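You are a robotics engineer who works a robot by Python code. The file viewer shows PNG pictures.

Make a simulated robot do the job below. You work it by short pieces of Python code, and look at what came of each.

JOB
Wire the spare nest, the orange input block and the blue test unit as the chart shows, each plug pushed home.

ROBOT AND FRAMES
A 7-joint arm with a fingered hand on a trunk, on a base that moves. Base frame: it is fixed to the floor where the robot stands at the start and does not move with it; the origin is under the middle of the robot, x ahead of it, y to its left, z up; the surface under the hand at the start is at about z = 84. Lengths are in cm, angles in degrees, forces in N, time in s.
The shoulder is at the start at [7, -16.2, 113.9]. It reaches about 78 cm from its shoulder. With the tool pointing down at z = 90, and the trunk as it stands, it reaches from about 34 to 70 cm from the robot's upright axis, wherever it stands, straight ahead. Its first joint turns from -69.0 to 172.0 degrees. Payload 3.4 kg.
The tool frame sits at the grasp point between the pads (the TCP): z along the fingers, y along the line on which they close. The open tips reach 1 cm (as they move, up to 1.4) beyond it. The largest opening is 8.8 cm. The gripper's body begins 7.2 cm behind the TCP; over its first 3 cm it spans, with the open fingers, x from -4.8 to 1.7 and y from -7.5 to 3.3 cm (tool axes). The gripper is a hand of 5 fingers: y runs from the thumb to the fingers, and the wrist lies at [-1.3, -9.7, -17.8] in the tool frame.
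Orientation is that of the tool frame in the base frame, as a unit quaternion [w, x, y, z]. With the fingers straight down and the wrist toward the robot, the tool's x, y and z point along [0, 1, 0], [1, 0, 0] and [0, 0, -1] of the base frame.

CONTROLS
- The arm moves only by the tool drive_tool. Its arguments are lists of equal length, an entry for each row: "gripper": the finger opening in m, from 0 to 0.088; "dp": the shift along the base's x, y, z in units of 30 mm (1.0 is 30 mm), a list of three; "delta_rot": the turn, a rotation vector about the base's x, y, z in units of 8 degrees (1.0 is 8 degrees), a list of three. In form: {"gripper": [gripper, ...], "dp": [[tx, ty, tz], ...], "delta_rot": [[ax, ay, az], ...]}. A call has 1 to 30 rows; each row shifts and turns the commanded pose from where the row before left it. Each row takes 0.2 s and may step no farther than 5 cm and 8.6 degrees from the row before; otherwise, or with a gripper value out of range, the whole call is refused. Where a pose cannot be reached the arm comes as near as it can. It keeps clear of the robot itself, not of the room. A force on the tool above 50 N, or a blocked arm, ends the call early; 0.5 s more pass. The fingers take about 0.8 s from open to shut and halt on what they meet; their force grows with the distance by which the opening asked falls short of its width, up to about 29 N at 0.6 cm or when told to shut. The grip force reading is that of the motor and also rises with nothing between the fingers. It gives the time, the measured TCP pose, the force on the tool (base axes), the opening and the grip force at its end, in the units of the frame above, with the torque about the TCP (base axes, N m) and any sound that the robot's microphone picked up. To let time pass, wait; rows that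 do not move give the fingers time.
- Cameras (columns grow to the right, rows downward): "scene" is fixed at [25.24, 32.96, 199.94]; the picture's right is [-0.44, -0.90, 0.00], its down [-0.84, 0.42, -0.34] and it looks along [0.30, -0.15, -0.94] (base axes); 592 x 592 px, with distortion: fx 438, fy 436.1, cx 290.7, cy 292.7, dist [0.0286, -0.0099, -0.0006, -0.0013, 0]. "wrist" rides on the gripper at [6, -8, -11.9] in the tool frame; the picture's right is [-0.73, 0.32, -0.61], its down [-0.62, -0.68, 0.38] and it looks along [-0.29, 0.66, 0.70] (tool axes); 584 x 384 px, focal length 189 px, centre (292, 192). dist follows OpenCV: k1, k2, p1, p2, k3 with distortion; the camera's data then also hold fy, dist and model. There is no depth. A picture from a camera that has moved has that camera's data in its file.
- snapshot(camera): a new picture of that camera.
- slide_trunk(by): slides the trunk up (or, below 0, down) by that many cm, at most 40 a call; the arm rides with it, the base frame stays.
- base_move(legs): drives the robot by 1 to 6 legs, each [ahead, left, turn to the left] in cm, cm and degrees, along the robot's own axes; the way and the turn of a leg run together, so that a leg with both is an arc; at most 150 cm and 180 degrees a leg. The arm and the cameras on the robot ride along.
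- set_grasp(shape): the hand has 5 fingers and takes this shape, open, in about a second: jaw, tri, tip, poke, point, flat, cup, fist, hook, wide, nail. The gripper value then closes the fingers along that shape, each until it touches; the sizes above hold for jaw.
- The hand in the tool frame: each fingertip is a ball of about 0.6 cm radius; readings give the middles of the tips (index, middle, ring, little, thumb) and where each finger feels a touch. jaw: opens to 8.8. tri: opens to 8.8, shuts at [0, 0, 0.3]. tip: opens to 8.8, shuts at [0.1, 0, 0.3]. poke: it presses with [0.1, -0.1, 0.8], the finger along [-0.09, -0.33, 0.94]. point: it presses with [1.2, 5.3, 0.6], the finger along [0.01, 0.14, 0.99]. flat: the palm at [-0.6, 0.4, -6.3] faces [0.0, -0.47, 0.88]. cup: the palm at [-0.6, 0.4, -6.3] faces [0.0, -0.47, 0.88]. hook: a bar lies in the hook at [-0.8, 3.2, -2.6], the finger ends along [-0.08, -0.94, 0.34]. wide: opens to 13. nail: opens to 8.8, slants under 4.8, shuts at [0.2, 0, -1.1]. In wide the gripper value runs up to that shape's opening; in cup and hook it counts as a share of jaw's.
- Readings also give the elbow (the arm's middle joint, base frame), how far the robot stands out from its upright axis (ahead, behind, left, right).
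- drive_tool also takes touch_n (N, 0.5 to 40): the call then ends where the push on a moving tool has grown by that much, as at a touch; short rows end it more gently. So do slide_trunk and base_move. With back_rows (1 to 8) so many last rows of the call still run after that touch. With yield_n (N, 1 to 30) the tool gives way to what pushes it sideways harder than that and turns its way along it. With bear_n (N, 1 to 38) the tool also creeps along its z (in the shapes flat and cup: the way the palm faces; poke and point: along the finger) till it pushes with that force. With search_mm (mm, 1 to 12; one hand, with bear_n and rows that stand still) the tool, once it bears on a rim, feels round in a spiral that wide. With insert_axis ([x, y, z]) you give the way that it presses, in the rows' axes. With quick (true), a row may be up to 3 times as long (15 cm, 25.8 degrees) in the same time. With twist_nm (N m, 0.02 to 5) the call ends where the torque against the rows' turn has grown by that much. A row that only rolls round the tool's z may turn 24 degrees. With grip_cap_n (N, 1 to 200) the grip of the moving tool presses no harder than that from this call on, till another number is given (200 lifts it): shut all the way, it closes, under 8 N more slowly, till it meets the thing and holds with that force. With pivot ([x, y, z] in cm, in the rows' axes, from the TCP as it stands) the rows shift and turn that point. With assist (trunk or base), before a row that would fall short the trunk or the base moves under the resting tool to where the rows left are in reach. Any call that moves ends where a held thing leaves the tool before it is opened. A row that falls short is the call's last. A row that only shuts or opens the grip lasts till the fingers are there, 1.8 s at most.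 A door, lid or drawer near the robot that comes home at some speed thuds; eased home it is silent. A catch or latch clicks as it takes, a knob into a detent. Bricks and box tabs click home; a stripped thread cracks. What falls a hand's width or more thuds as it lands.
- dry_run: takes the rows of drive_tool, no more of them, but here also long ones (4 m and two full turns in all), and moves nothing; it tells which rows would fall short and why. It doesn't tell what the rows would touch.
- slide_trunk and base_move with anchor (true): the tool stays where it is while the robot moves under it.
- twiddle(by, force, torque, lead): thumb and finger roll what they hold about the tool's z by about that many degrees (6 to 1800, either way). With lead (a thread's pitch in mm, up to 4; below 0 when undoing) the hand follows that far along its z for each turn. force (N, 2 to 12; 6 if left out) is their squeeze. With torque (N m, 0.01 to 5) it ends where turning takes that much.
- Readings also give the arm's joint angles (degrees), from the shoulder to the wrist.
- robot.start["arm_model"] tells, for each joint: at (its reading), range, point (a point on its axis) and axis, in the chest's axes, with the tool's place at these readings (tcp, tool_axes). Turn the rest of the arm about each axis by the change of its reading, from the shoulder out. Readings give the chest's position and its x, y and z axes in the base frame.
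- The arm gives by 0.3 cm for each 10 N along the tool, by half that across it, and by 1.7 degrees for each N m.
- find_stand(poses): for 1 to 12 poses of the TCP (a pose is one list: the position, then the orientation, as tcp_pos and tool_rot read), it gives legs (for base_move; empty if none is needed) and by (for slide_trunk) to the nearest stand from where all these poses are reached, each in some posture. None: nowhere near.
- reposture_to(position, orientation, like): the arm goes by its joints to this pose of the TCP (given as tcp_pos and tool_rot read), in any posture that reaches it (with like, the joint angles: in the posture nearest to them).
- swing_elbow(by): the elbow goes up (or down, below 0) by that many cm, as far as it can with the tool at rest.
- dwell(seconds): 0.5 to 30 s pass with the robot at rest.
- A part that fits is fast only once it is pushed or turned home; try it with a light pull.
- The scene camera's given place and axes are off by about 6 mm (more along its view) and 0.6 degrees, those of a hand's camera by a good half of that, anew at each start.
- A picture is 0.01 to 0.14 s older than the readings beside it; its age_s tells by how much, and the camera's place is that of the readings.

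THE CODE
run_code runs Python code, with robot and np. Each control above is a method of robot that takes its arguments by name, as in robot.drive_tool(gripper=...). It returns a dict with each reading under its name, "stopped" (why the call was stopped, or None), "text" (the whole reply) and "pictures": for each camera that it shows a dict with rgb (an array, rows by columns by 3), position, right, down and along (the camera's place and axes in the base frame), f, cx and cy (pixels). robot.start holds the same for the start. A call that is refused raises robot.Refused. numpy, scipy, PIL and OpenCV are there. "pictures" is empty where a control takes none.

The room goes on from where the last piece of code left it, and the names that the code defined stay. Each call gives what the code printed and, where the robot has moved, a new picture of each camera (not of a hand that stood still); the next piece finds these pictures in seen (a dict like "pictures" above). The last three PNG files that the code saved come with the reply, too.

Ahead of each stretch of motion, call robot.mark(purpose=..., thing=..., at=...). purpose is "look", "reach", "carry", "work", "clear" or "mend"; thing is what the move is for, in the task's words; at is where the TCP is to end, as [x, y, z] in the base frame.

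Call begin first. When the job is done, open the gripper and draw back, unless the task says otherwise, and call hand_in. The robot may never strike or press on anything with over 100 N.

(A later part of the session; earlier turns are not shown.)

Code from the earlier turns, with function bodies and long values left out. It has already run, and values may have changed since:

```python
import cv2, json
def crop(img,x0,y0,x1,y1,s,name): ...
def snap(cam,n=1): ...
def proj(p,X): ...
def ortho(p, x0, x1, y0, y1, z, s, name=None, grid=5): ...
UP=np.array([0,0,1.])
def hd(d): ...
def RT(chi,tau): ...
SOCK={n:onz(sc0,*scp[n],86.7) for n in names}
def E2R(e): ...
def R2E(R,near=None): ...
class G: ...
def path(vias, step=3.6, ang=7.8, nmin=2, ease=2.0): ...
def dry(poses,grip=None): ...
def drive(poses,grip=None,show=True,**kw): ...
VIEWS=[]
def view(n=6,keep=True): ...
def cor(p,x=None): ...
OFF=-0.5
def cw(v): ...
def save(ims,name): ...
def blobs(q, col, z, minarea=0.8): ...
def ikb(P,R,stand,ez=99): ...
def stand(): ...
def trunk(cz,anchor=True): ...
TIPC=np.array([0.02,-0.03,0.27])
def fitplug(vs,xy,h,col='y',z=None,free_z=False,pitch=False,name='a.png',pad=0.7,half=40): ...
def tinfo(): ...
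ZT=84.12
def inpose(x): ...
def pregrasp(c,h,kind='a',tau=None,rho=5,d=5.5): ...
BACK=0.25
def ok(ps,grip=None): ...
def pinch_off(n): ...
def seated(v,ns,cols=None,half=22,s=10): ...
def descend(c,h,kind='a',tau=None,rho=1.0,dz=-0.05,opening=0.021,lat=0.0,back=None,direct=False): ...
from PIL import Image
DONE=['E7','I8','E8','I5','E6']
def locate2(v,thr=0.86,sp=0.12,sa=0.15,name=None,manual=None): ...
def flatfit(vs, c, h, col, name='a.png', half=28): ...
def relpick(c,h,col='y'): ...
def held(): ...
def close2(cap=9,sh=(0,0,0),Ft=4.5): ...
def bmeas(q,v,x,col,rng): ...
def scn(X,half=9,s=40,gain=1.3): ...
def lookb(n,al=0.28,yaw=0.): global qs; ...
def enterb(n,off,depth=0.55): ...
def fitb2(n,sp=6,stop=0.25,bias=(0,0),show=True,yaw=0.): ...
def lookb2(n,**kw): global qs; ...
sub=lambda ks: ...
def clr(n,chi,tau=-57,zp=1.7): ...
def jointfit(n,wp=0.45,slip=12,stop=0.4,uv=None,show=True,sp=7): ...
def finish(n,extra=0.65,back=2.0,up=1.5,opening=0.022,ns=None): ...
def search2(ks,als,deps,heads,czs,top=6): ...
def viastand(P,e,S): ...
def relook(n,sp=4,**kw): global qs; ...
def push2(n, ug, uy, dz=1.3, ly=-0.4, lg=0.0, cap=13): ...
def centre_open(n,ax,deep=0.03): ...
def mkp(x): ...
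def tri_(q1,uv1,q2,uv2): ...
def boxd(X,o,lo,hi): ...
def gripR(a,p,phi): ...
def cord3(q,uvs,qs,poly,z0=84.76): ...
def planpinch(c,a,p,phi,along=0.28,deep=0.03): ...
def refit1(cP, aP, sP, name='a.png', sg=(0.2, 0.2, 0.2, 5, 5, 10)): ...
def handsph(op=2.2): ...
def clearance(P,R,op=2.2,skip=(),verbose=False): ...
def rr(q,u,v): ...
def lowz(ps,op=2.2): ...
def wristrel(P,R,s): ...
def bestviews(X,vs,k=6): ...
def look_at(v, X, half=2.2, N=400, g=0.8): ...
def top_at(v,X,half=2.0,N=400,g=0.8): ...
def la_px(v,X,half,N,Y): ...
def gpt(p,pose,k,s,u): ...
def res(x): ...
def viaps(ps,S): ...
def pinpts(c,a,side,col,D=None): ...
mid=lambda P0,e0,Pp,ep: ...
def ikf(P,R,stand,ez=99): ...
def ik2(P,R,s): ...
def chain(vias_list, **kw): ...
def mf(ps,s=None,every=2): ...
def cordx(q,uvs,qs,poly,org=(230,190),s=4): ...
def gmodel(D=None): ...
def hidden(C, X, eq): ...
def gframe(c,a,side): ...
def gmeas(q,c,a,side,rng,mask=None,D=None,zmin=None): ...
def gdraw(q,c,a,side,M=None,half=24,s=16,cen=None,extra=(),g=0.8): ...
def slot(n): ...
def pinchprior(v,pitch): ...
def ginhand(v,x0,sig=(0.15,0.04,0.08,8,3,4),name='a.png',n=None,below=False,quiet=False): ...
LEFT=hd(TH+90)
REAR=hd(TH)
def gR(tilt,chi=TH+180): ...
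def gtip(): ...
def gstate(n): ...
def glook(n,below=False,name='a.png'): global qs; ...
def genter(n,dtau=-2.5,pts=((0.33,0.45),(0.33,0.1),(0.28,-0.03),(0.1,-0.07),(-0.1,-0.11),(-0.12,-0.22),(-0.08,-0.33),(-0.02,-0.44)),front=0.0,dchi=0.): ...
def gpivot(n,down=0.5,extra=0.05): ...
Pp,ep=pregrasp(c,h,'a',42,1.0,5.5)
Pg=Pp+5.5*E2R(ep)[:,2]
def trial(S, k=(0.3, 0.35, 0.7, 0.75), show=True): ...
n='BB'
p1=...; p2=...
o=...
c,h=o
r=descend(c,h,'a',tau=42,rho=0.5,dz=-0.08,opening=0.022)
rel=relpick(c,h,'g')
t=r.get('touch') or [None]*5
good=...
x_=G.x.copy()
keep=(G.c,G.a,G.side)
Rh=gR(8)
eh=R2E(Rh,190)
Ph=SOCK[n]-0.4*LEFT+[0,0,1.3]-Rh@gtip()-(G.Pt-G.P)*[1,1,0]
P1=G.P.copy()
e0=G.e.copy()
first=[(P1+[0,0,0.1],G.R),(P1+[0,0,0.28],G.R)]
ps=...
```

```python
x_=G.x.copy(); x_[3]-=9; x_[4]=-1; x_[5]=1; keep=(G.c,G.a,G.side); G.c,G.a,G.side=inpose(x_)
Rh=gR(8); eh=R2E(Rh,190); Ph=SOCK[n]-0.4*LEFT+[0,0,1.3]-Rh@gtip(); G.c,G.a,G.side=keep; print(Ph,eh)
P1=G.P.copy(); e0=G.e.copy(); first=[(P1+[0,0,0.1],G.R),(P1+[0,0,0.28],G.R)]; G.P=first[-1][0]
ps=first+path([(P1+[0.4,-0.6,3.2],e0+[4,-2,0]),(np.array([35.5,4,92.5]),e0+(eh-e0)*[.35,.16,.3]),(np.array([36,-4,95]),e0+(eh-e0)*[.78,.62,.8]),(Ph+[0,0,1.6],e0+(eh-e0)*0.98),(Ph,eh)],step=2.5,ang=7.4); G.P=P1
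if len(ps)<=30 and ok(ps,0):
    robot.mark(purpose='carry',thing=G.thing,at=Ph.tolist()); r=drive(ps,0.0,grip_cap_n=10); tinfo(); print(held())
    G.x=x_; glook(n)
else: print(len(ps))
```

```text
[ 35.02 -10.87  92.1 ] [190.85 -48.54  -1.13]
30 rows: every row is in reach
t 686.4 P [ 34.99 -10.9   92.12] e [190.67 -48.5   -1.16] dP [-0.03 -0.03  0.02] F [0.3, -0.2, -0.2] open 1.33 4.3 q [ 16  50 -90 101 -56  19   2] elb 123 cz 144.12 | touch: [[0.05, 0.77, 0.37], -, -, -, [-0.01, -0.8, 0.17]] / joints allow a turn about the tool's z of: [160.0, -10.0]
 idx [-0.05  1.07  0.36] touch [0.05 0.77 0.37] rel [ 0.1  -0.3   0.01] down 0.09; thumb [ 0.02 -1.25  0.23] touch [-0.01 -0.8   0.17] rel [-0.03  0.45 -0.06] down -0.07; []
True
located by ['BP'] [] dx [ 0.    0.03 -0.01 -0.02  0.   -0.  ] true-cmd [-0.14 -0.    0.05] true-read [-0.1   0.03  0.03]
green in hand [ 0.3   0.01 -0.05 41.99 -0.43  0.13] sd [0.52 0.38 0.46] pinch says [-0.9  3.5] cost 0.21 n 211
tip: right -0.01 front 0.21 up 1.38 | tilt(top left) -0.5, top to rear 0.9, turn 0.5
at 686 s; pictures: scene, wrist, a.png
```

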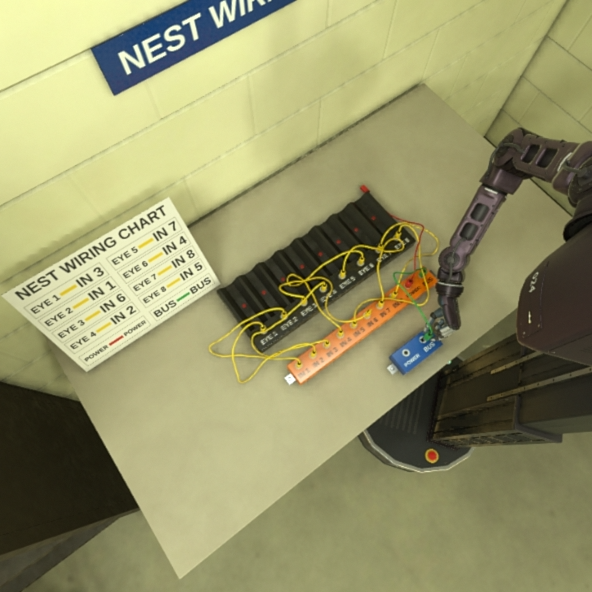

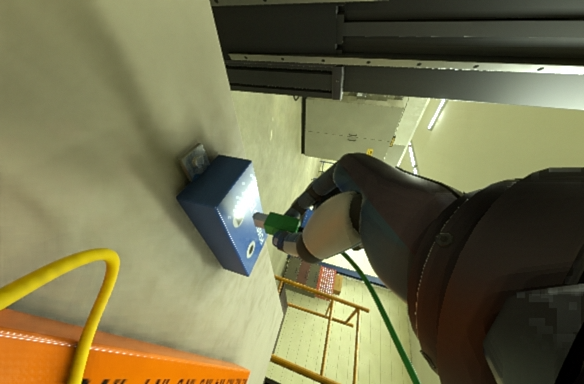

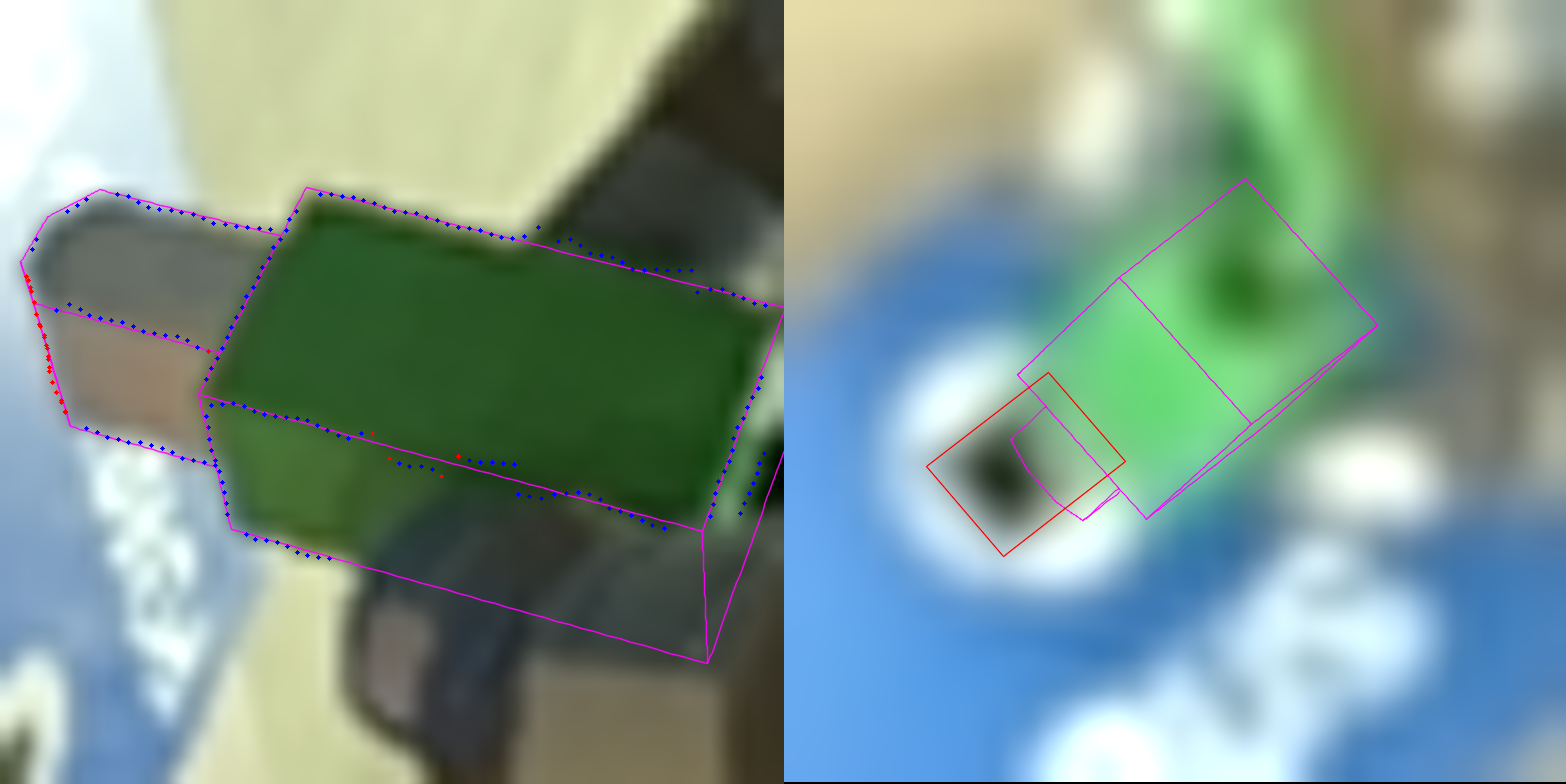

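```python
def ringov(v,n,half=16,s=22):
    q=cw(v); cc=np.round(proj(q,SOCK[n])).astype(int); im=cv2.getRectSubPix(np.asarray(q['rgb'],np.float32),(2*half+1,2*half+1),(float(cc[0]),float(cc[1])))
    im=cv2.resize(im,None,fx=s,fy=s,interpolation=cv2.INTER_CUBIC).clip(0,255).astype(np.uint8).copy(); T_=lambda x:np.round((np.asarray(x)-cc+half+.5)*s-.5).astype(np.int32)
    th=np.linspace(0,2*np.pi,60); circ=lambda r_:SOCK[n]+r_*np.c_[np.cos(th),np.sin(th),0*th]
    for X in ([slot(n)] if n[1]=='B' else [circ(0.48)])+[circ(0.98)]: cv2.polylines(im,[T_(proj(q,X)+OFF)],True,(255,0,0),1,cv2.LINE_AA)
    return im
save([ringov(G.w,'BB'),ringov(G.w,'BP')],'a.png')
R_=RT(190.1,-56.5); print(clearance(SOCK['BB']+[0,0,1.3]-R_@TIPC,R_,1.4,verbose=True))
```

```text
[(0.68, 'blue', 0), (1.83, 'block', 25), (3.19, 'OB', 25)]
at 686 s; pictures: a.png
```

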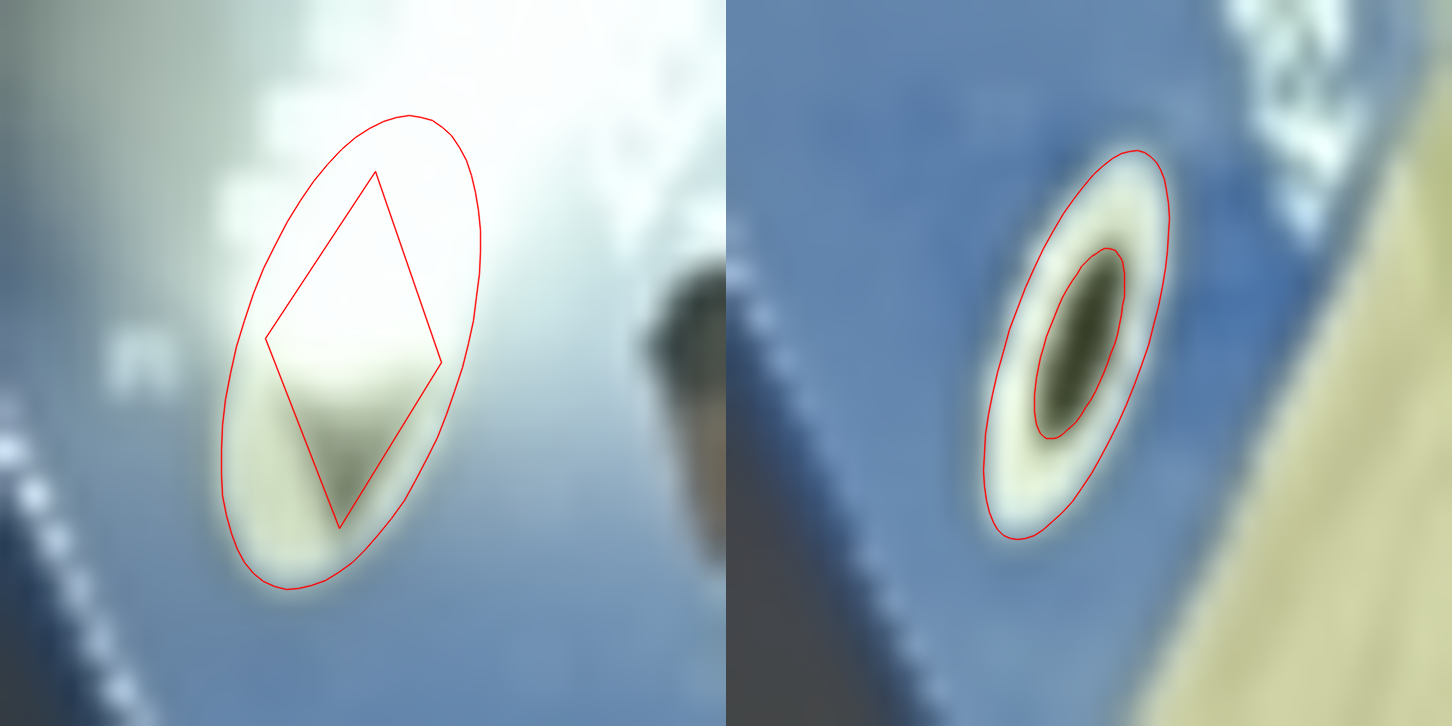

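```python
def genter2(n,dtau,pts,front=0.0,dchi=0.):
    off=G.Pt-G.P; ps=[]
    for k,x,z in pts:
        R1=E2R(G.e+np.array([dchi,dtau,0])*k); Rn=R1@G.R.T@G.Rt; ps.append((SOCK[n]-x*LEFT-front*REAR+[0,0,z]-Rn@gtip()-off,R1))
    ps+=ps[-1:]
    robot.mark(purpose='work',thing=G.thing,at=(SOCK[n]+[0,0,1.5]).tolist())
    r=drive(ps,0.0,touch_n=2.0); tinfo(); return r
r=genter2(n,-9.0,((0.4,-0.15,1.0),(0.8,-0.28,0.6),(1,-0.33,0.3),(1,-0.33,0.1),(1,-0.28,-0.02),(1,-0.1,-0.06),(1,0.1,-0.1),(1,0.12,-0.21),(1,0.08,-0.32),(1,0.02,-0.43)),dchi=-0.5)
glook(n,below=True); pinch_off(n)
```

```text
t 689.4 P [ 35.34 -11.25  90.29] e [190.4  -57.6   -1.05] dP [0. 0. 0.] F [0.0, -0.3, 1.1] open 1.33 4.9 q [  1  46 -72  90 -44  32 -23] elb 121 cz 144.1 | touch: [[-0.07, 0.76, 0.3], -, -, -, [-0.06, -0.68, 0.12]] / joints allow a turn about the tool's z of: [180.0, -20.0] / stopped in row 11: the force on the tool changed by as much as was asked; the commanded pose now lies on the row's line, as far along as the tool got
STOPPED: stopped in row 11: the force on the tool changed by as much as was asked; the commanded pose now lies on the row's line, as far along as the tool got
 idx [-0.05  1.07  0.36] touch [-0.07  0.76  0.3 ] rel [-0.02 -0.31 -0.06] down -0.04; thumb [ 0.02 -1.25  0.23] touch [-0.06 -0.68  0.12] rel [-0.08  0.57 -0.11] down -0.14; []
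located by [] [] dx [0. 0. 0. 0. 0. 0.] true-cmd [-0.16 -0.06 -0.03] true-read [-0.16 -0.06 -0.03]
green in hand [ 0.2  -0.01 -0.1  45.33  0.22 -1.58] sd [0.55 0.41 0.48] pinch says [-1.1  3.5] cost 0.20 n 159
tip: right -0.13 front -0.01 up -0.32 | tilt(top left) -13.0, top to rear 1.3, turn 1.9
pinch-socket: g -0.42 y -0.06 z 2.50 force g -0.3 y 0.1 z 1.1
at 689 s; pictures: scene, wrist, a.png
```

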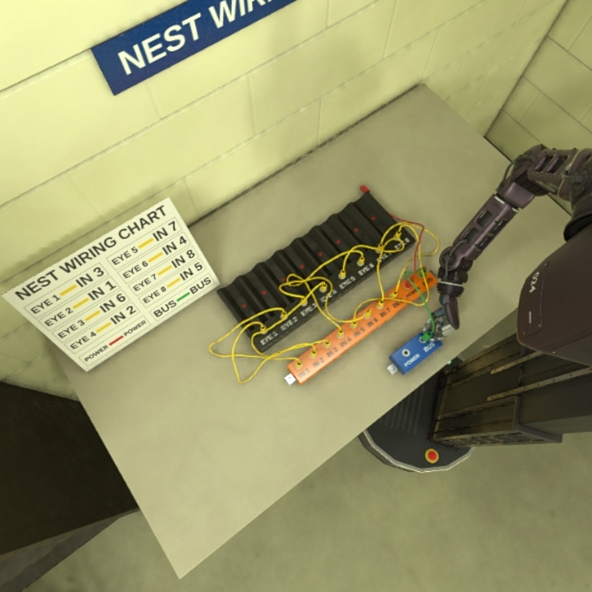

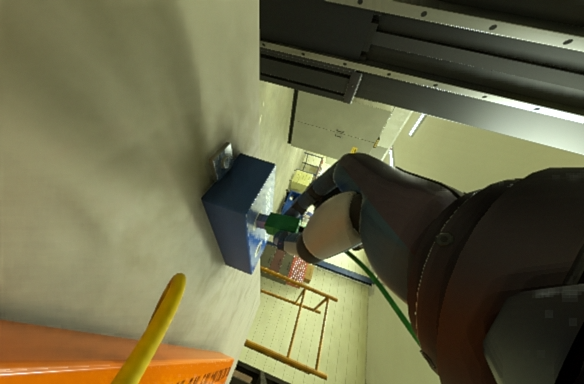

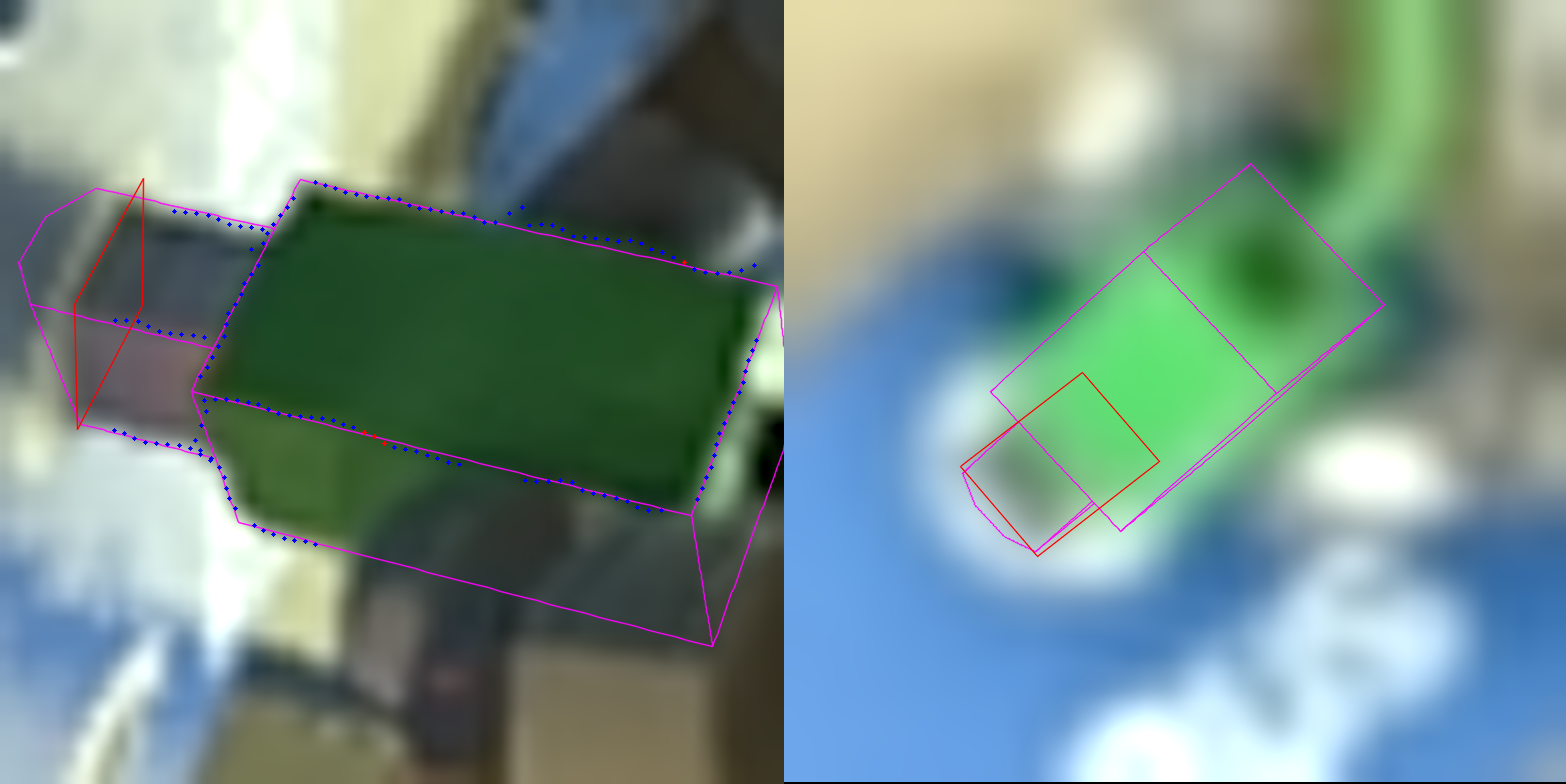

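```python
r=gpivot(n,down=0.42,extra=-0.08)
```

```text
axis at pinch: right 0.52 front -0.07
t 691.0 P [ 35.09 -10.79  90.13] e [190.28 -57.62  -1.02] dP [-0.07 -0.12  0.26] F [0.1, -0.9, 3.6] open 1.08 10.2 q [  1  45 -73  89 -45  32 -23] elb 121 cz 144.1 | touch: [[-0.02, 0.8, 0.33], -, -, -, [-0.09, -0.73, 0.19]] / joints allow a turn about the tool's z of: [180.0, -20.0]
 idx [-0.05  1.07  0.36] touch [-0.02  0.8   0.33] rel [ 0.03 -0.27 -0.03] down 0.01; thumb [-0.1  -1.17  0.17] touch [-0.09 -0.73  0.19] rel [0.01 0.44 0.02] down 0.01; []
located by [] [] dx [0. 0. 0. 0. 0. 0.] true-cmd [-0.27 -0.21  0.22] true-read [-0.2  -0.09 -0.04]
green in hand [ 0.21  0.02 -0.07 32.46 -5.28  1.66] sd [1.04 0.69 0.62] pinch says [-3.7  3.4] cost 0.26 n 151
tip: right 0.01 front -0.00 up -0.47 | tilt(top left) -0.2, top to rear -4.1, turn -1.3
pinch-socket: g 0.06 y 0.19 z 2.40 force g -0.9 y 0.1 z 3.6
at 691 s; pictures: scene, wrist, a.png
```

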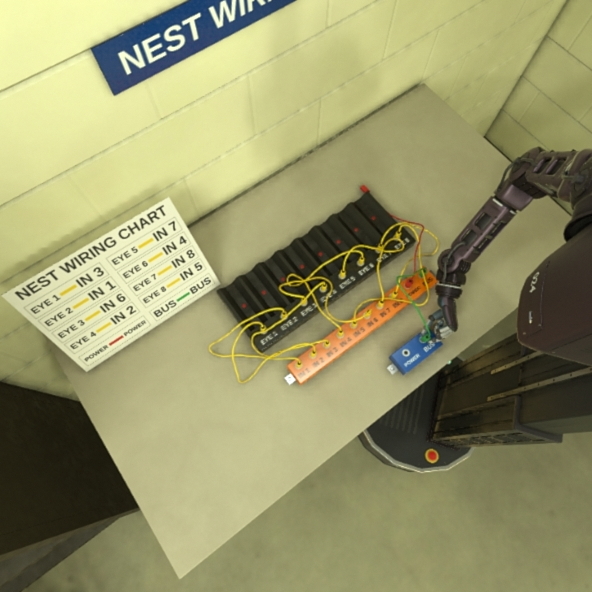

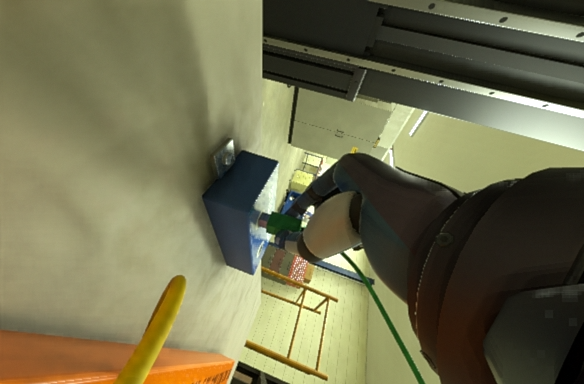

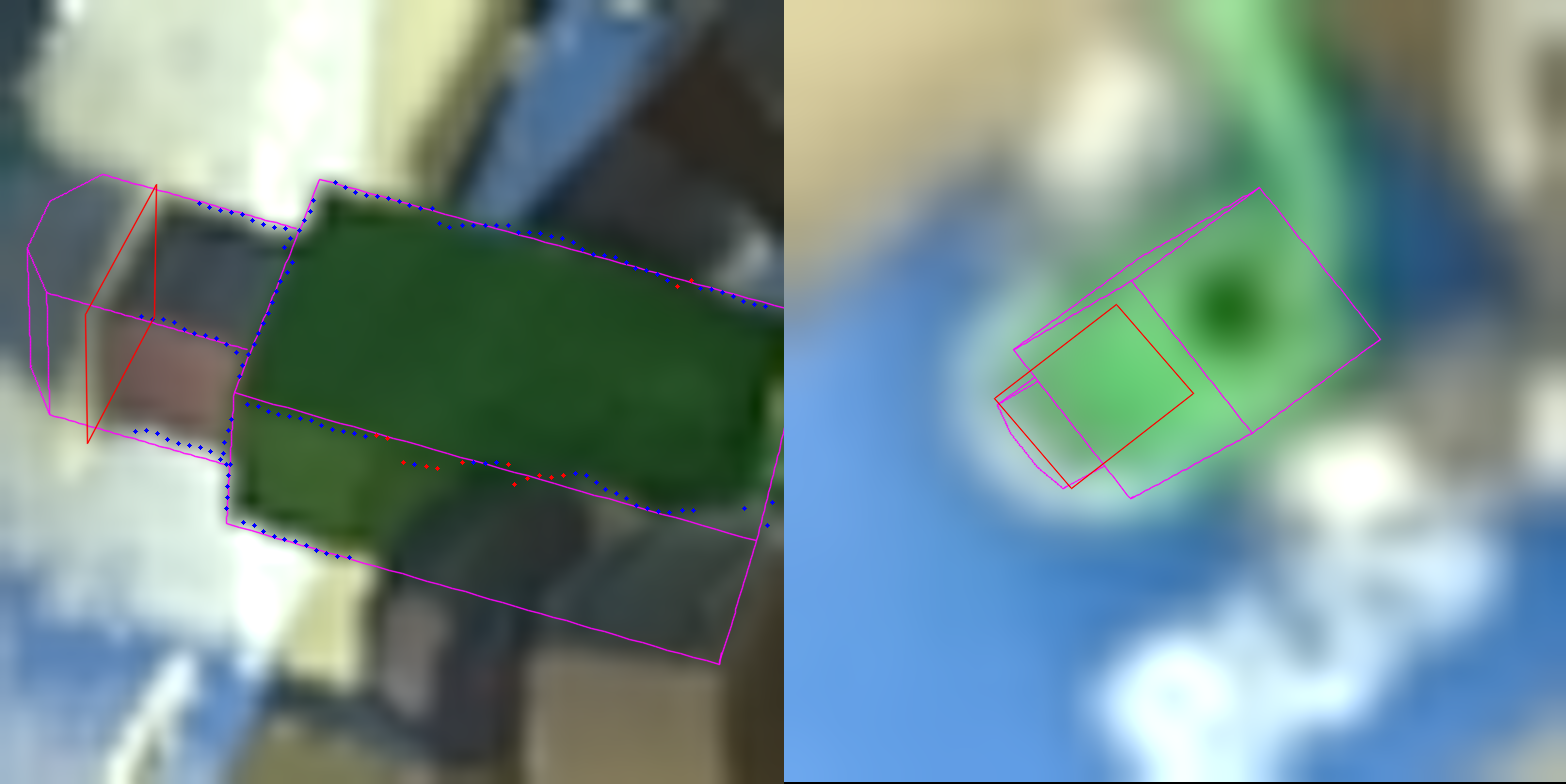

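```python
r=push2(n,0.0,-0.17,dz=1.55,ly=-0.38,lg=0.0,cap=13); print(G.snap)
w=view(4); save(seated(w,[n],half=20,s=14),'b.png')
```

```text
t 692.8 P [ 35.42 -10.82  88.71] e [190.44 -58.01  -1.26] dP [-0.28 -0.25  0.39] F [-2.1, -1.3, 14.3] open 1.04 12.9 q [  1  43 -71  84 -43  35 -25] elb 120 cz 144.1 | touch: [[-0.01, 0.83, 0.46], -, -, -, [-0.24, -0.59, 0.07]] / joints allow a turn about the tool's z of: [190.0, -30.0] / heard: snap
 idx [0.04 1.2  0.38] touch [-0.01  0.83  0.46] rel [-0.05 -0.37  0.08] down 0.01; thumb [-0.2  -0.92  0.08] touch [-0.24 -0.59  0.07] rel [-0.04  0.33 -0.01] down -0.05; []
pinch-socket: g -0.06 y 0.06 z 1.01 force g -0.9 y 2.3 z 14.3
True
at 693 s; pictures: scene, wrist, b.png
```

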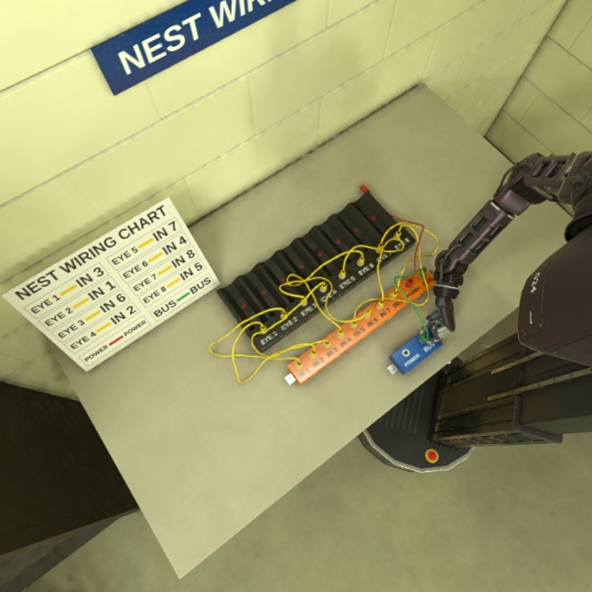

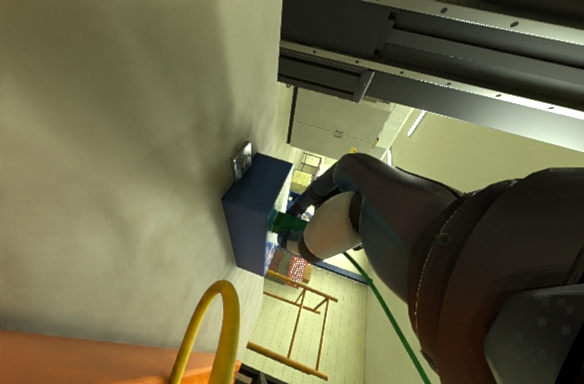

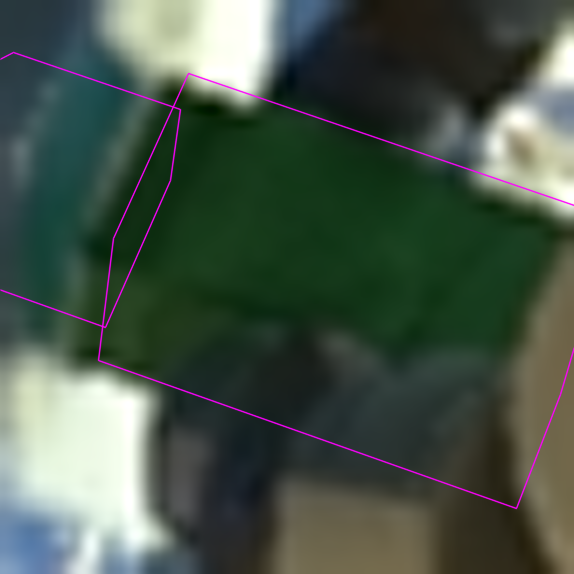

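```python
print(finish(n,extra=0.6,back=2.2,up=2.4,opening=0.023)); print(len(DONE))
qs=cor(snap('scene',10)); crop(qs['rgb'],330,165,480,395,6,'a.png')
for b in blobs(qs,'r',ZT+0.8): print(b)
```

```text
t 693.9 P [ 35.3  -10.75  89.37] e [190.24 -57.55  -0.95] dP [-0.2  -0.14  0.06] F [-1.8, 0.6, -4.4] open 1.09 7.9 q [  1  44 -72  86 -44  33 -24] elb 120 cz 144.01 | mean force: [-2.26, 0.62, -3.94] / touch: [[0.14, 0.87, 0.2], -, -, -, [0.18, -0.61, 0.12]] / joints allow a turn about the tool's z of: [180.0, -20.0]
pinch-socket: g -0.06 y 0.09 z 1.42 force g 1.0 y 2.1 z -3.9
t 696.9 P [ 35.84 -12.55  93.13] e [190.28 -57.62  -1.02] dP [-0.02 -0.12  0.24] F [-0.2, 0.3, -0.1] open 2.26 0.1 q [  0  52 -73  97 -45  29 -21] elb 123 cz 144.09 | joints allow a turn about the tool's z of: [190.0, -20.0]
located by ['BP'] [] dx [ 0.06 -0.04  0.03  0.03  0.04 -0.  ] true-cmd [-0.14 -0.25  0.1 ] true-read [-0.12 -0.13 -0.14]
True
19
(array([ 84.08, -21.06]), np.float64(13.332344689173512), np.float64(2.66))
(array([ 51.1 , -16.72]), np.float64(126.12236842166648), np.float64(3.25))
at 697 s; pictures: scene, wrist, b.png, a.png
```

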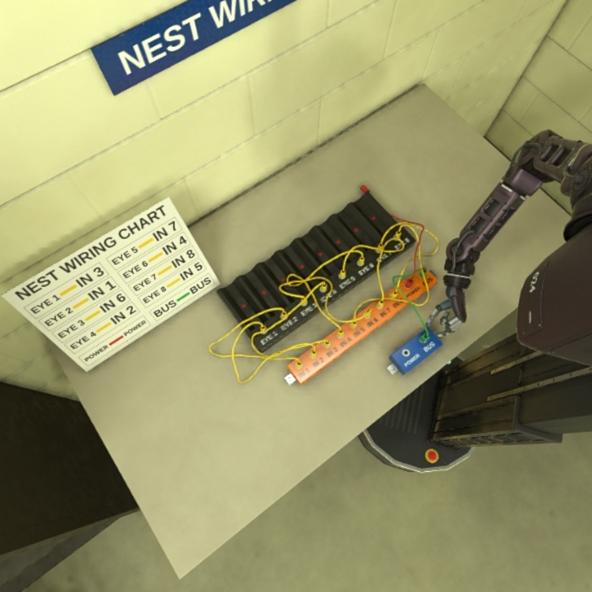

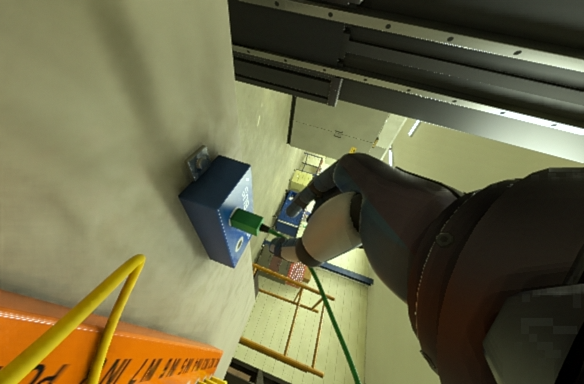

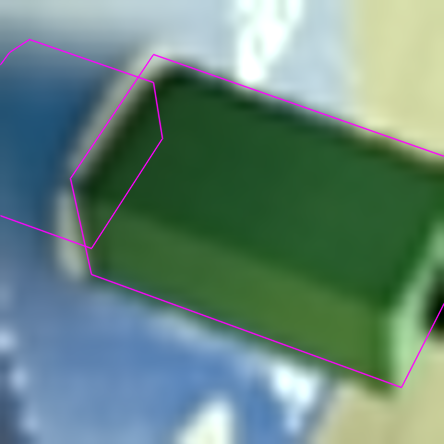

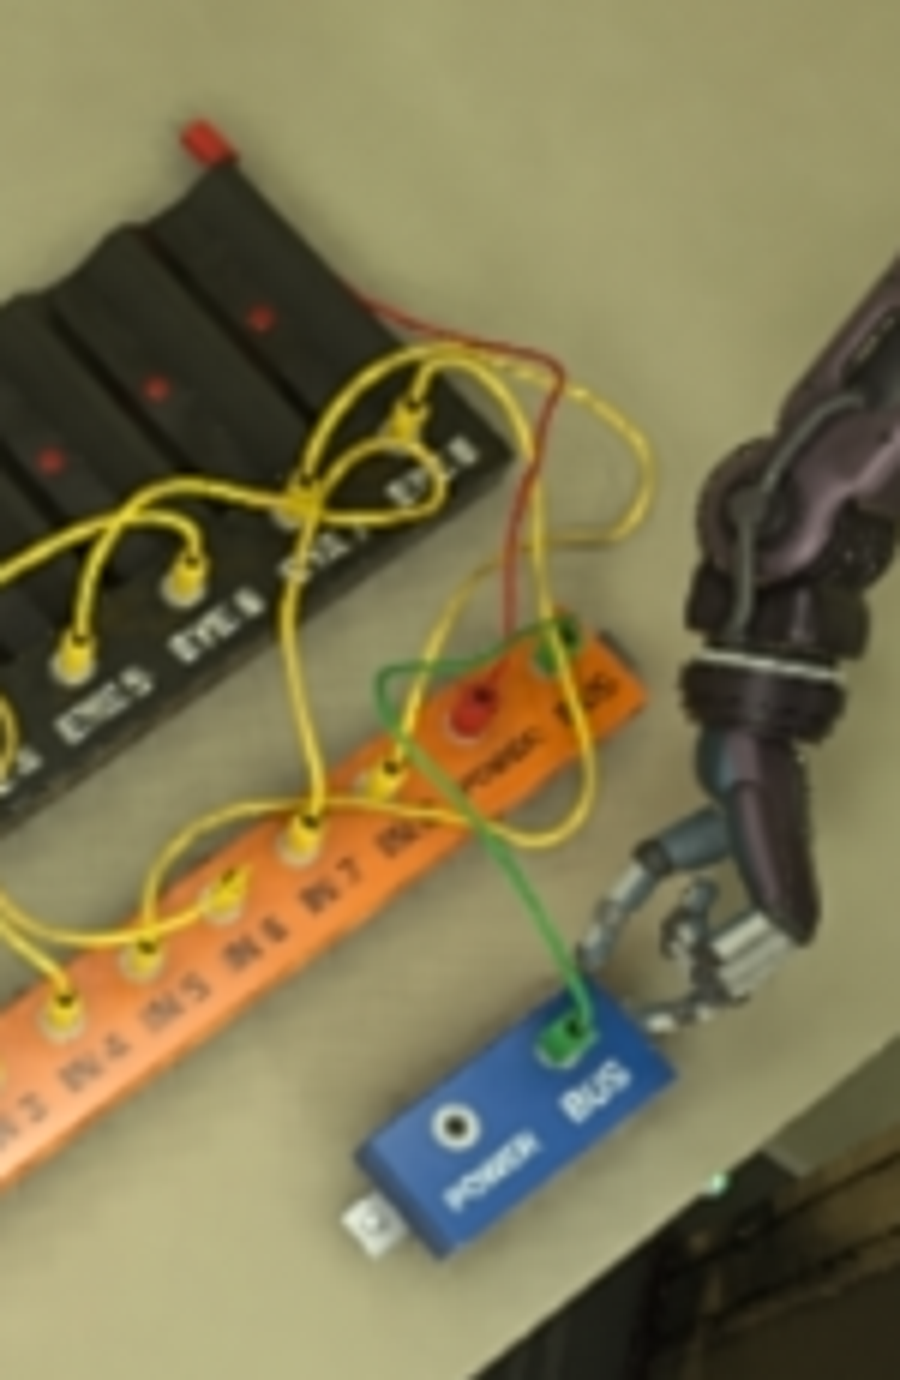

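```python
Xc=np.array([81.5,-20.5,88.])
L_=bestviews(Xc,VIEWS,8)
for o in L_: print(o)
ims=[look_at(VIEWS[o[1]],Xc,7,400,0.6) for o in L_[:6]]
Image.fromarray(np.vstack([np.hstack(ims[:3]),np.hstack(ims[3:6])])).save('a.png')
ortho(qs,74,92,-30,-12,ZT+0.8,45,'b.png',grid=2)
```

```text
(np.float64(27.3), 39, array([529., 154.]), 22, -117, 314.2)
(np.float64(27.7), 22, array([389., 114.]), 23, 52, 156.4)
(np.float64(28.0), 38, array([442., 171.]), 31, -111, 312.1)
(np.float64(29.2), 21, array([347., 142.]), 31, 62, 153.1)
(np.float64(31.9), 15, array([255., 300.]), 11, 18, 104.6)
(np.float64(33.7), 16, array([250., 299.]), 11, 18, 114.8)
(np.float64(35.3), 8, array([420.,  99.]), 17, 29, 40.3)
(np.float64(36.1), 7, array([387., 123.]), 24, 35, 38.4)
at 697 s; pictures: a.png, b.png
```

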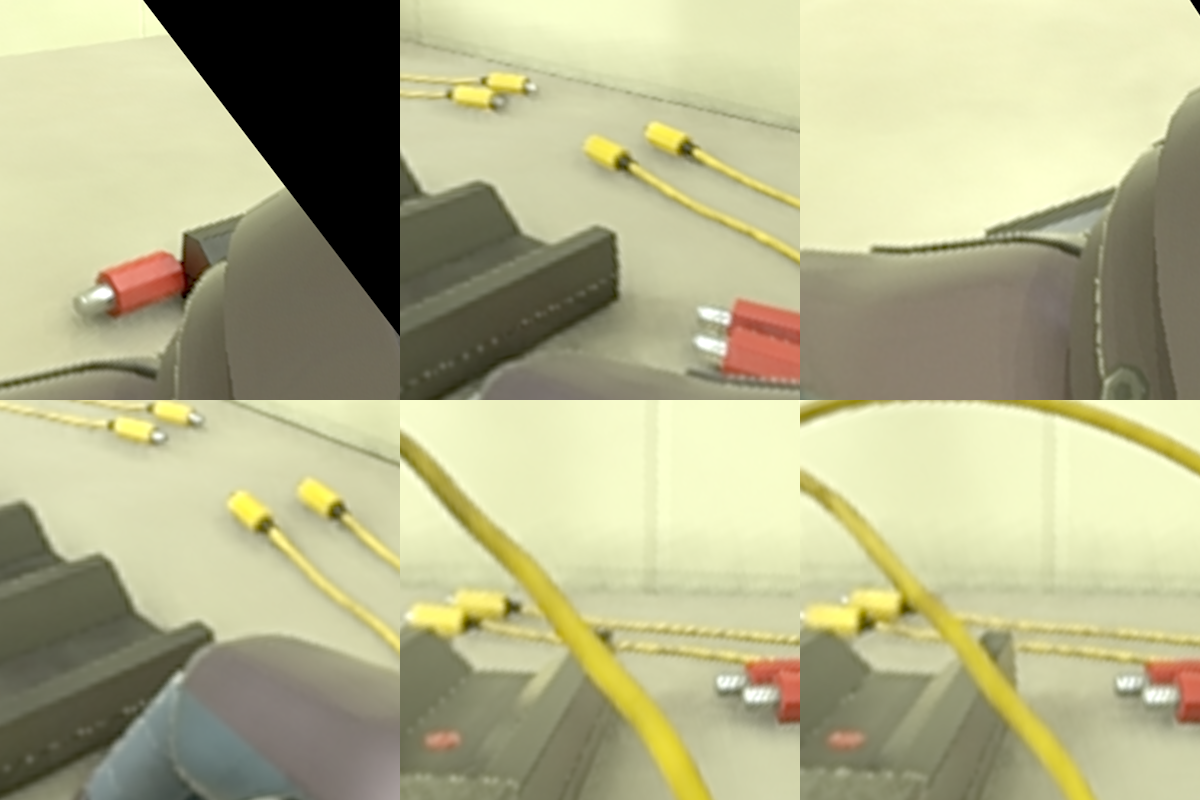

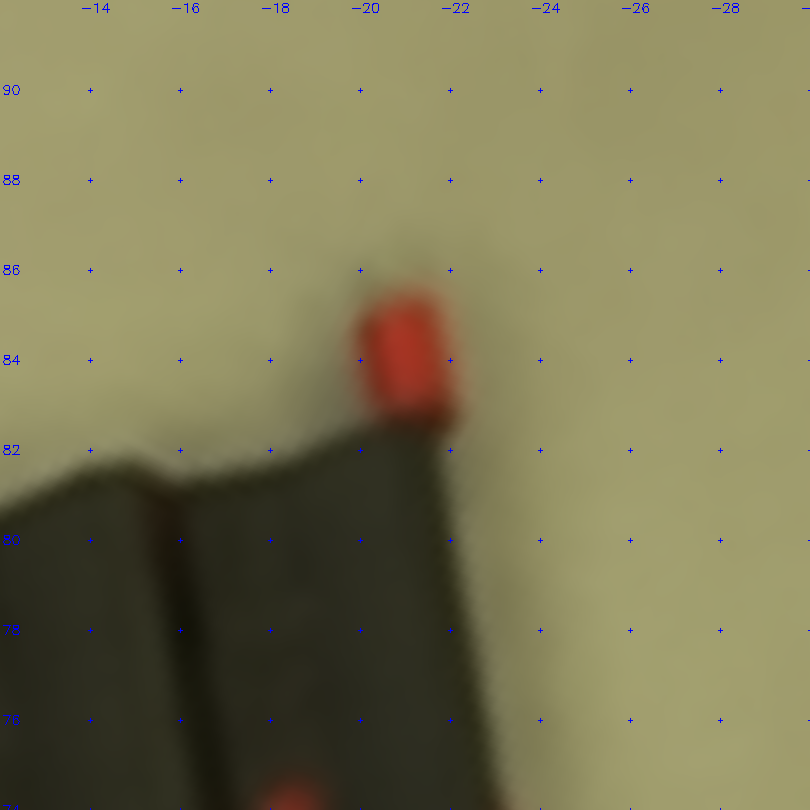

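```python
def la_ray(v,X,half,N,px):
    q=cw(v); C=np.array(q['position']); d=X-C; d/=np.linalg.norm(d); rt=np.cross(d,UP); rt/=np.linalg.norm(rt); dn=np.cross(d,rt)
    a=(np.array(px,float)-(N-1)/2)/(N-1)*2*half; P=X+a[0]*rt+a[1]*dn; return C,(P-C)/np.linalg.norm(P-C)
def meet(rs):
    A=[np.eye(3)-np.outer(d,d) for o,d in rs]; X=np.linalg.lstsq(np.vstack(A),np.concatenate([a@o for a,(o,d) in zip(A,rs)]),rcond=None)[0]; return X,[round(np.linalg.norm(a@(X-o)),2) for a,(o,d) in zip(A,rs)]
X,e_=meet([la_ray(VIEWS[39],Xc,7,400,(183,233)),la_ray(VIEWS[22],Xc,7,400,(214,233)),la_ray(VIEWS[38],Xc,7,400,(186,234)),la_ray(VIEWS[21],Xc,7,400,(214,229)),la_ray(VIEWS[16],Xc,7,400,(210,231))]); print(X,e_,(X-SOCK['E1'])@REAR,(X-SOCK['E1'])@LEFT)
NC=X
cr,hr=fitplug([qs],(84.2,-21.1),13,'r',name='a.png'); print((cr-NC)@REAR,(cr-NC)@LEFT)
def nestclr(P,R,op):
    C,r_=handsph(op); Xs=P+C@R.T; d=boxd(Xs,NC*[1,1,0],np.array([-17,0,80]),np.array([0,50,NC[2]]))-r_; return round(d.min(),2),int(d.argmin())
for tau in (25,30,35,40,45):
    _,e_=pregrasp(cr,hr,'a',tau,0.5); R_=E2R(e_); Pg=cr-BACK*hd(hr)-R_@TIPC; print(tau,e_,nestclr(Pg,R_,2.5),[(cz,round(ikb(Pg,R_,stand()[:3]+(cz,))[0]),round(ikf(Pg,R_,stand()[:3]+(cz,))[0])) for cz in (144,136,128,120)])
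for chi in (130,160,190,220,250,280):
    R_=RT(chi,-57); P_=SOCK['BP']+[0,0,1.3]-R_@TIPC; print(chi,clearance(P_,R_,1.6,verbose=True),[(cz,round(ikb(P_,R_,stand()[:3]+(cz,))[0]),round(ikf(P_,R_,stand()[:3]+(cz,))[0])) for cz in (144,136,128)])
```

```text
[ 82.02 -20.68  86.68] [np.float64(0.07), np.float64(0.06), np.float64(0.13), np.float64(0.03), np.float64(0.09)] 17.6075809636878 -50.49356261349527
plug [ 84.39 -21.05  84.92] heading 3.0 pitch -0.0 rms 0.55
2.2778788531396614 -0.7756043149556151
25 [-87.03  25.     0.5 ] (np.float64(0.53), 11) [(144, -10, -50), (136, 13, 18), (128, 3, 10), (120, 0, 4)]
30 [-87.03  30.     0.5 ] (np.float64(0.09), 14) [(144, -9, -50), (136, 15, 17), (128, 8, 9), (120, 2, 2)]
35 [-87.03  35.     0.5 ] (np.float64(-0.34), 14) [(144, -8, -50), (136, 17, 17), (128, 9, 9), (120, 0, 0)]
40 [-87.03  40.     0.5 ] (np.float64(-0.48), 14) [(144, -9, -50), (136, 18, 18), (128, 6, 6), (120, 0, 0)]
45 [-87.03  45.     0.5 ] (np.float64(-0.5), 14) [(144, -10, -50), (136, 21, 21), (128, 5, 5), (120, -2, -2)]
130 [(0.56, 'BB', 19), (0.68, 'blue', 0), (4.4, 'table', 25)] [(144, 48, 39), (136, 34, 17), (128, 14, 14)]
160 [(-0.58, 'BB', 20), (0.68, 'blue', 0), (4.4, 'table', 25)] [(144, 53, 54), (136, 31, 31), (128, 12, 12)]
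190 [(0.67, 'BB', 22), (0.68, 'blue', 0), (1.74, 'block', 25)] [(144, 21, 57), (136, 26, 36), (128, 17, 17)]
220 [(-2.0, 'I8', 25), (-0.39, 'BB', 4), (0.68, 'blue', 0)] [(144, 16, 36), (136, 10, 40), (128, 17, 29)]
250 [(-0.54, 'I6', 25), (0.68, 'blue', 0), (0.84, 'BB', 4)] [(144, 16, 16), (136, 13, 21), (128, 9, 23)]
280 [(-0.79, 'I5', 25), (0.09, 'I4', 25), (0.68, 'blue', 0)] [(144, -90, -90), (136, 1, 1), (128, 9, 9)]
at 697 s; pictures: a.png
```

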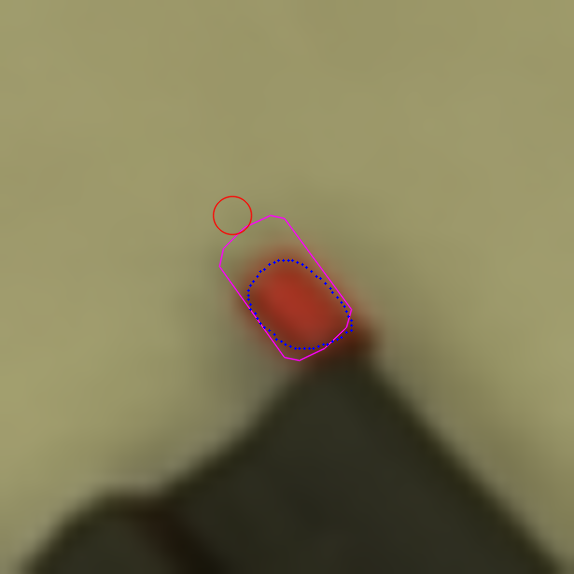

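```python
cr=np.array([83.95,-21.05,ZT+0.8]); hr=11.
for tau,dchi,rho in ((33,6,2),(35,8,2),(30,4,1),(36,10,3)):
    e_=np.array([hr-90+360+dchi,tau,rho]); R_=E2R(e_); Pg=cr-BACK*hd(hr)-R_@TIPC; print(tau,dchi,nestclr(Pg,R_,2.5),nestclr(Pg,R_,1.6),[(cz,round(ikb(Pg,R_,stand()[:3]+(cz,))[0]),round(ikf(Pg,R_,stand()[:3]+(cz,))[0])) for cz in (138,136,134,132)])
ep=np.array([hr+270+6,33,2]); R_=E2R(ep); Pg=cr-BACK*hd(hr)-R_@TIPC; Pp=Pg-5.5*R_[:,2]; print(ikf(Pg,R_,stand()[:3]+(135,)))
P0=G.P.copy(); e0=G.e.copy(); U=np.array([0,0,9.])
for k in ((.3,.3,.7,.7),(.15,.45,.55,.85),(.45,.15,.85,.55)):
    v=[(P0+[1.5,-4,5],e0+[3,6,0]),(np.array([52,-26,103.]),e0+(ep-e0)*[k[0],k[1],k[1]]),(np.array([68,-26,102.5]),e0+(ep-e0)*[k[2],k[3],k[3]]),(Pp+U,ep)]
    p1,p2=chain([v,[(Pg+U,ep)]]); print(len(p1),mf(p1+p2)); print('   ',dry(p1+p2,0.025)['text'].split('\nfingertips')[0][:250])
```

```text
33 6 (np.float64(-0.23), 18) (np.float64(-0.25), 18) [(138, 28, 28), (136, 23, 23), (134, 20, 20), (132, 15, 15)]
35 8 (np.float64(-0.28), 18) (np.float64(-0.29), 18) [(138, 30, 30), (136, 26, 26), (134, 23, 23), (132, 18, 18)]
30 4 (np.float64(-0.19), 18) (np.float64(-0.19), 18) [(138, 24, 24), (136, 21, 21), (134, 16, 17), (132, 13, 15)]
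36 10 (np.float64(-0.26), 18) (np.float64(-0.28), 18) [(138, 31, 28), (136, 29, 26), (134, 25, 24), (132, 20, 20)]
(np.float64(21.534334330120018), array([ 11.77,   5.83,  29.12,  70.08, 136.89,  59.47, -63.2 ]), array([ 46.21, -23.26, 105.6 ]))
21 [44. 31. 27. 30. 16. 10.  6.  5.  6.  8. 10. 16. 22.]
    every row is in reach
22 [44. 31. 24. 24. 22. 12.  8.  4.  4.  5.  9. 12. 20.]
    every row is in reach
22 [44. 31. 31. 22. 10.  6.  6.  5.  6.  7. 10. 12. 20.]
    every row is in reach
at 697 s; pictures: scene, wrist
```

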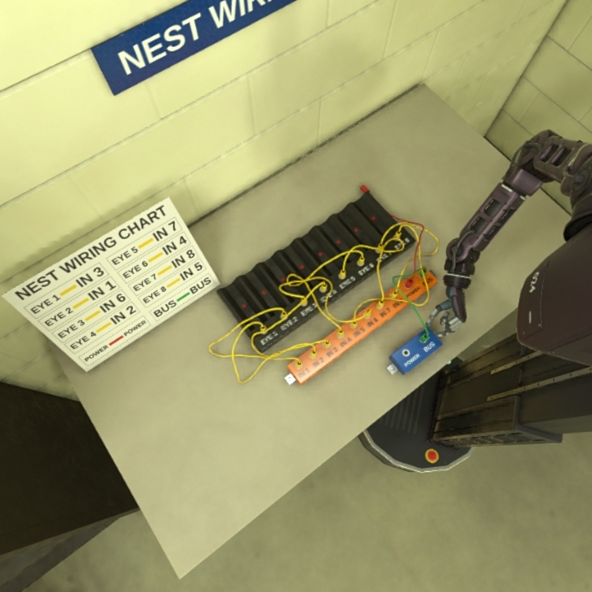

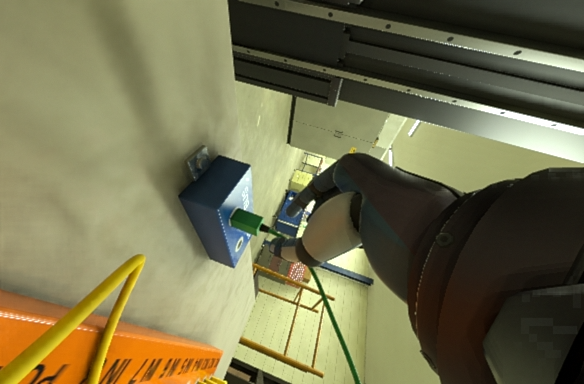

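```python
G.col='r'; G.thing='red lead: plug for the blue POWER socket'; n='BP'
ep=np.array([hr+270+4,30,1]); R_=E2R(ep); Pg=cr-BACK*hd(hr)-R_@TIPC; Pp=Pg-5.0*R_[:,2]+[0,0,0.5]; U=np.array([0,0,6.])
P0=G.P.copy(); e0=G.e.copy()
v=[(P0+[1.5,-4.5,3.5],e0+[3,5,0]),(np.array([50,-28,100.]),e0+(ep-e0)*[.28,.3,.3]),(np.array([68,-28,98.5]),e0+(ep-e0)*[.68,.72,.72]),(Pp+U,ep)]
p1,p2=chain([v,[(Pg+U-[0,0,0.3],ep)]]); print(len(p1),mf(p1+p2),[clearance(P,R) for P,R in p1[::2]])
if ok(p1+p2,0.025):
    robot.mark(purpose='reach',thing=G.thing,at=[float(t) for t in cr]); r=drive(p1,0.025)
    print(r['elbow'])
```

```text
21 [45. 35. 33. 33. 21. 14. 11.  9. 10. 11. 13. 18. 27.] [2.36, 8.12, 9.58, 9.67, 10.22, 10.58, 9.03, 9.45, 9.87, 8.47, 7.78]
25 rows: every row is in reach
t 702.0 P [ 81.01 -21.94  95.85] e [284.87  29.85   1.39] dP [-0.16 -0.05 -0.12] F [-0.2, 0.1, 0.4] open 2.42 0.0 q [  63   52 -124   81 -140   71   18] elb 133 cz 143.96 | joints allow a turn about the tool's z of: [300.0, -40.0]
[65.85, -29.04, 133.24]
at 702 s; pictures: scene, wrist
```

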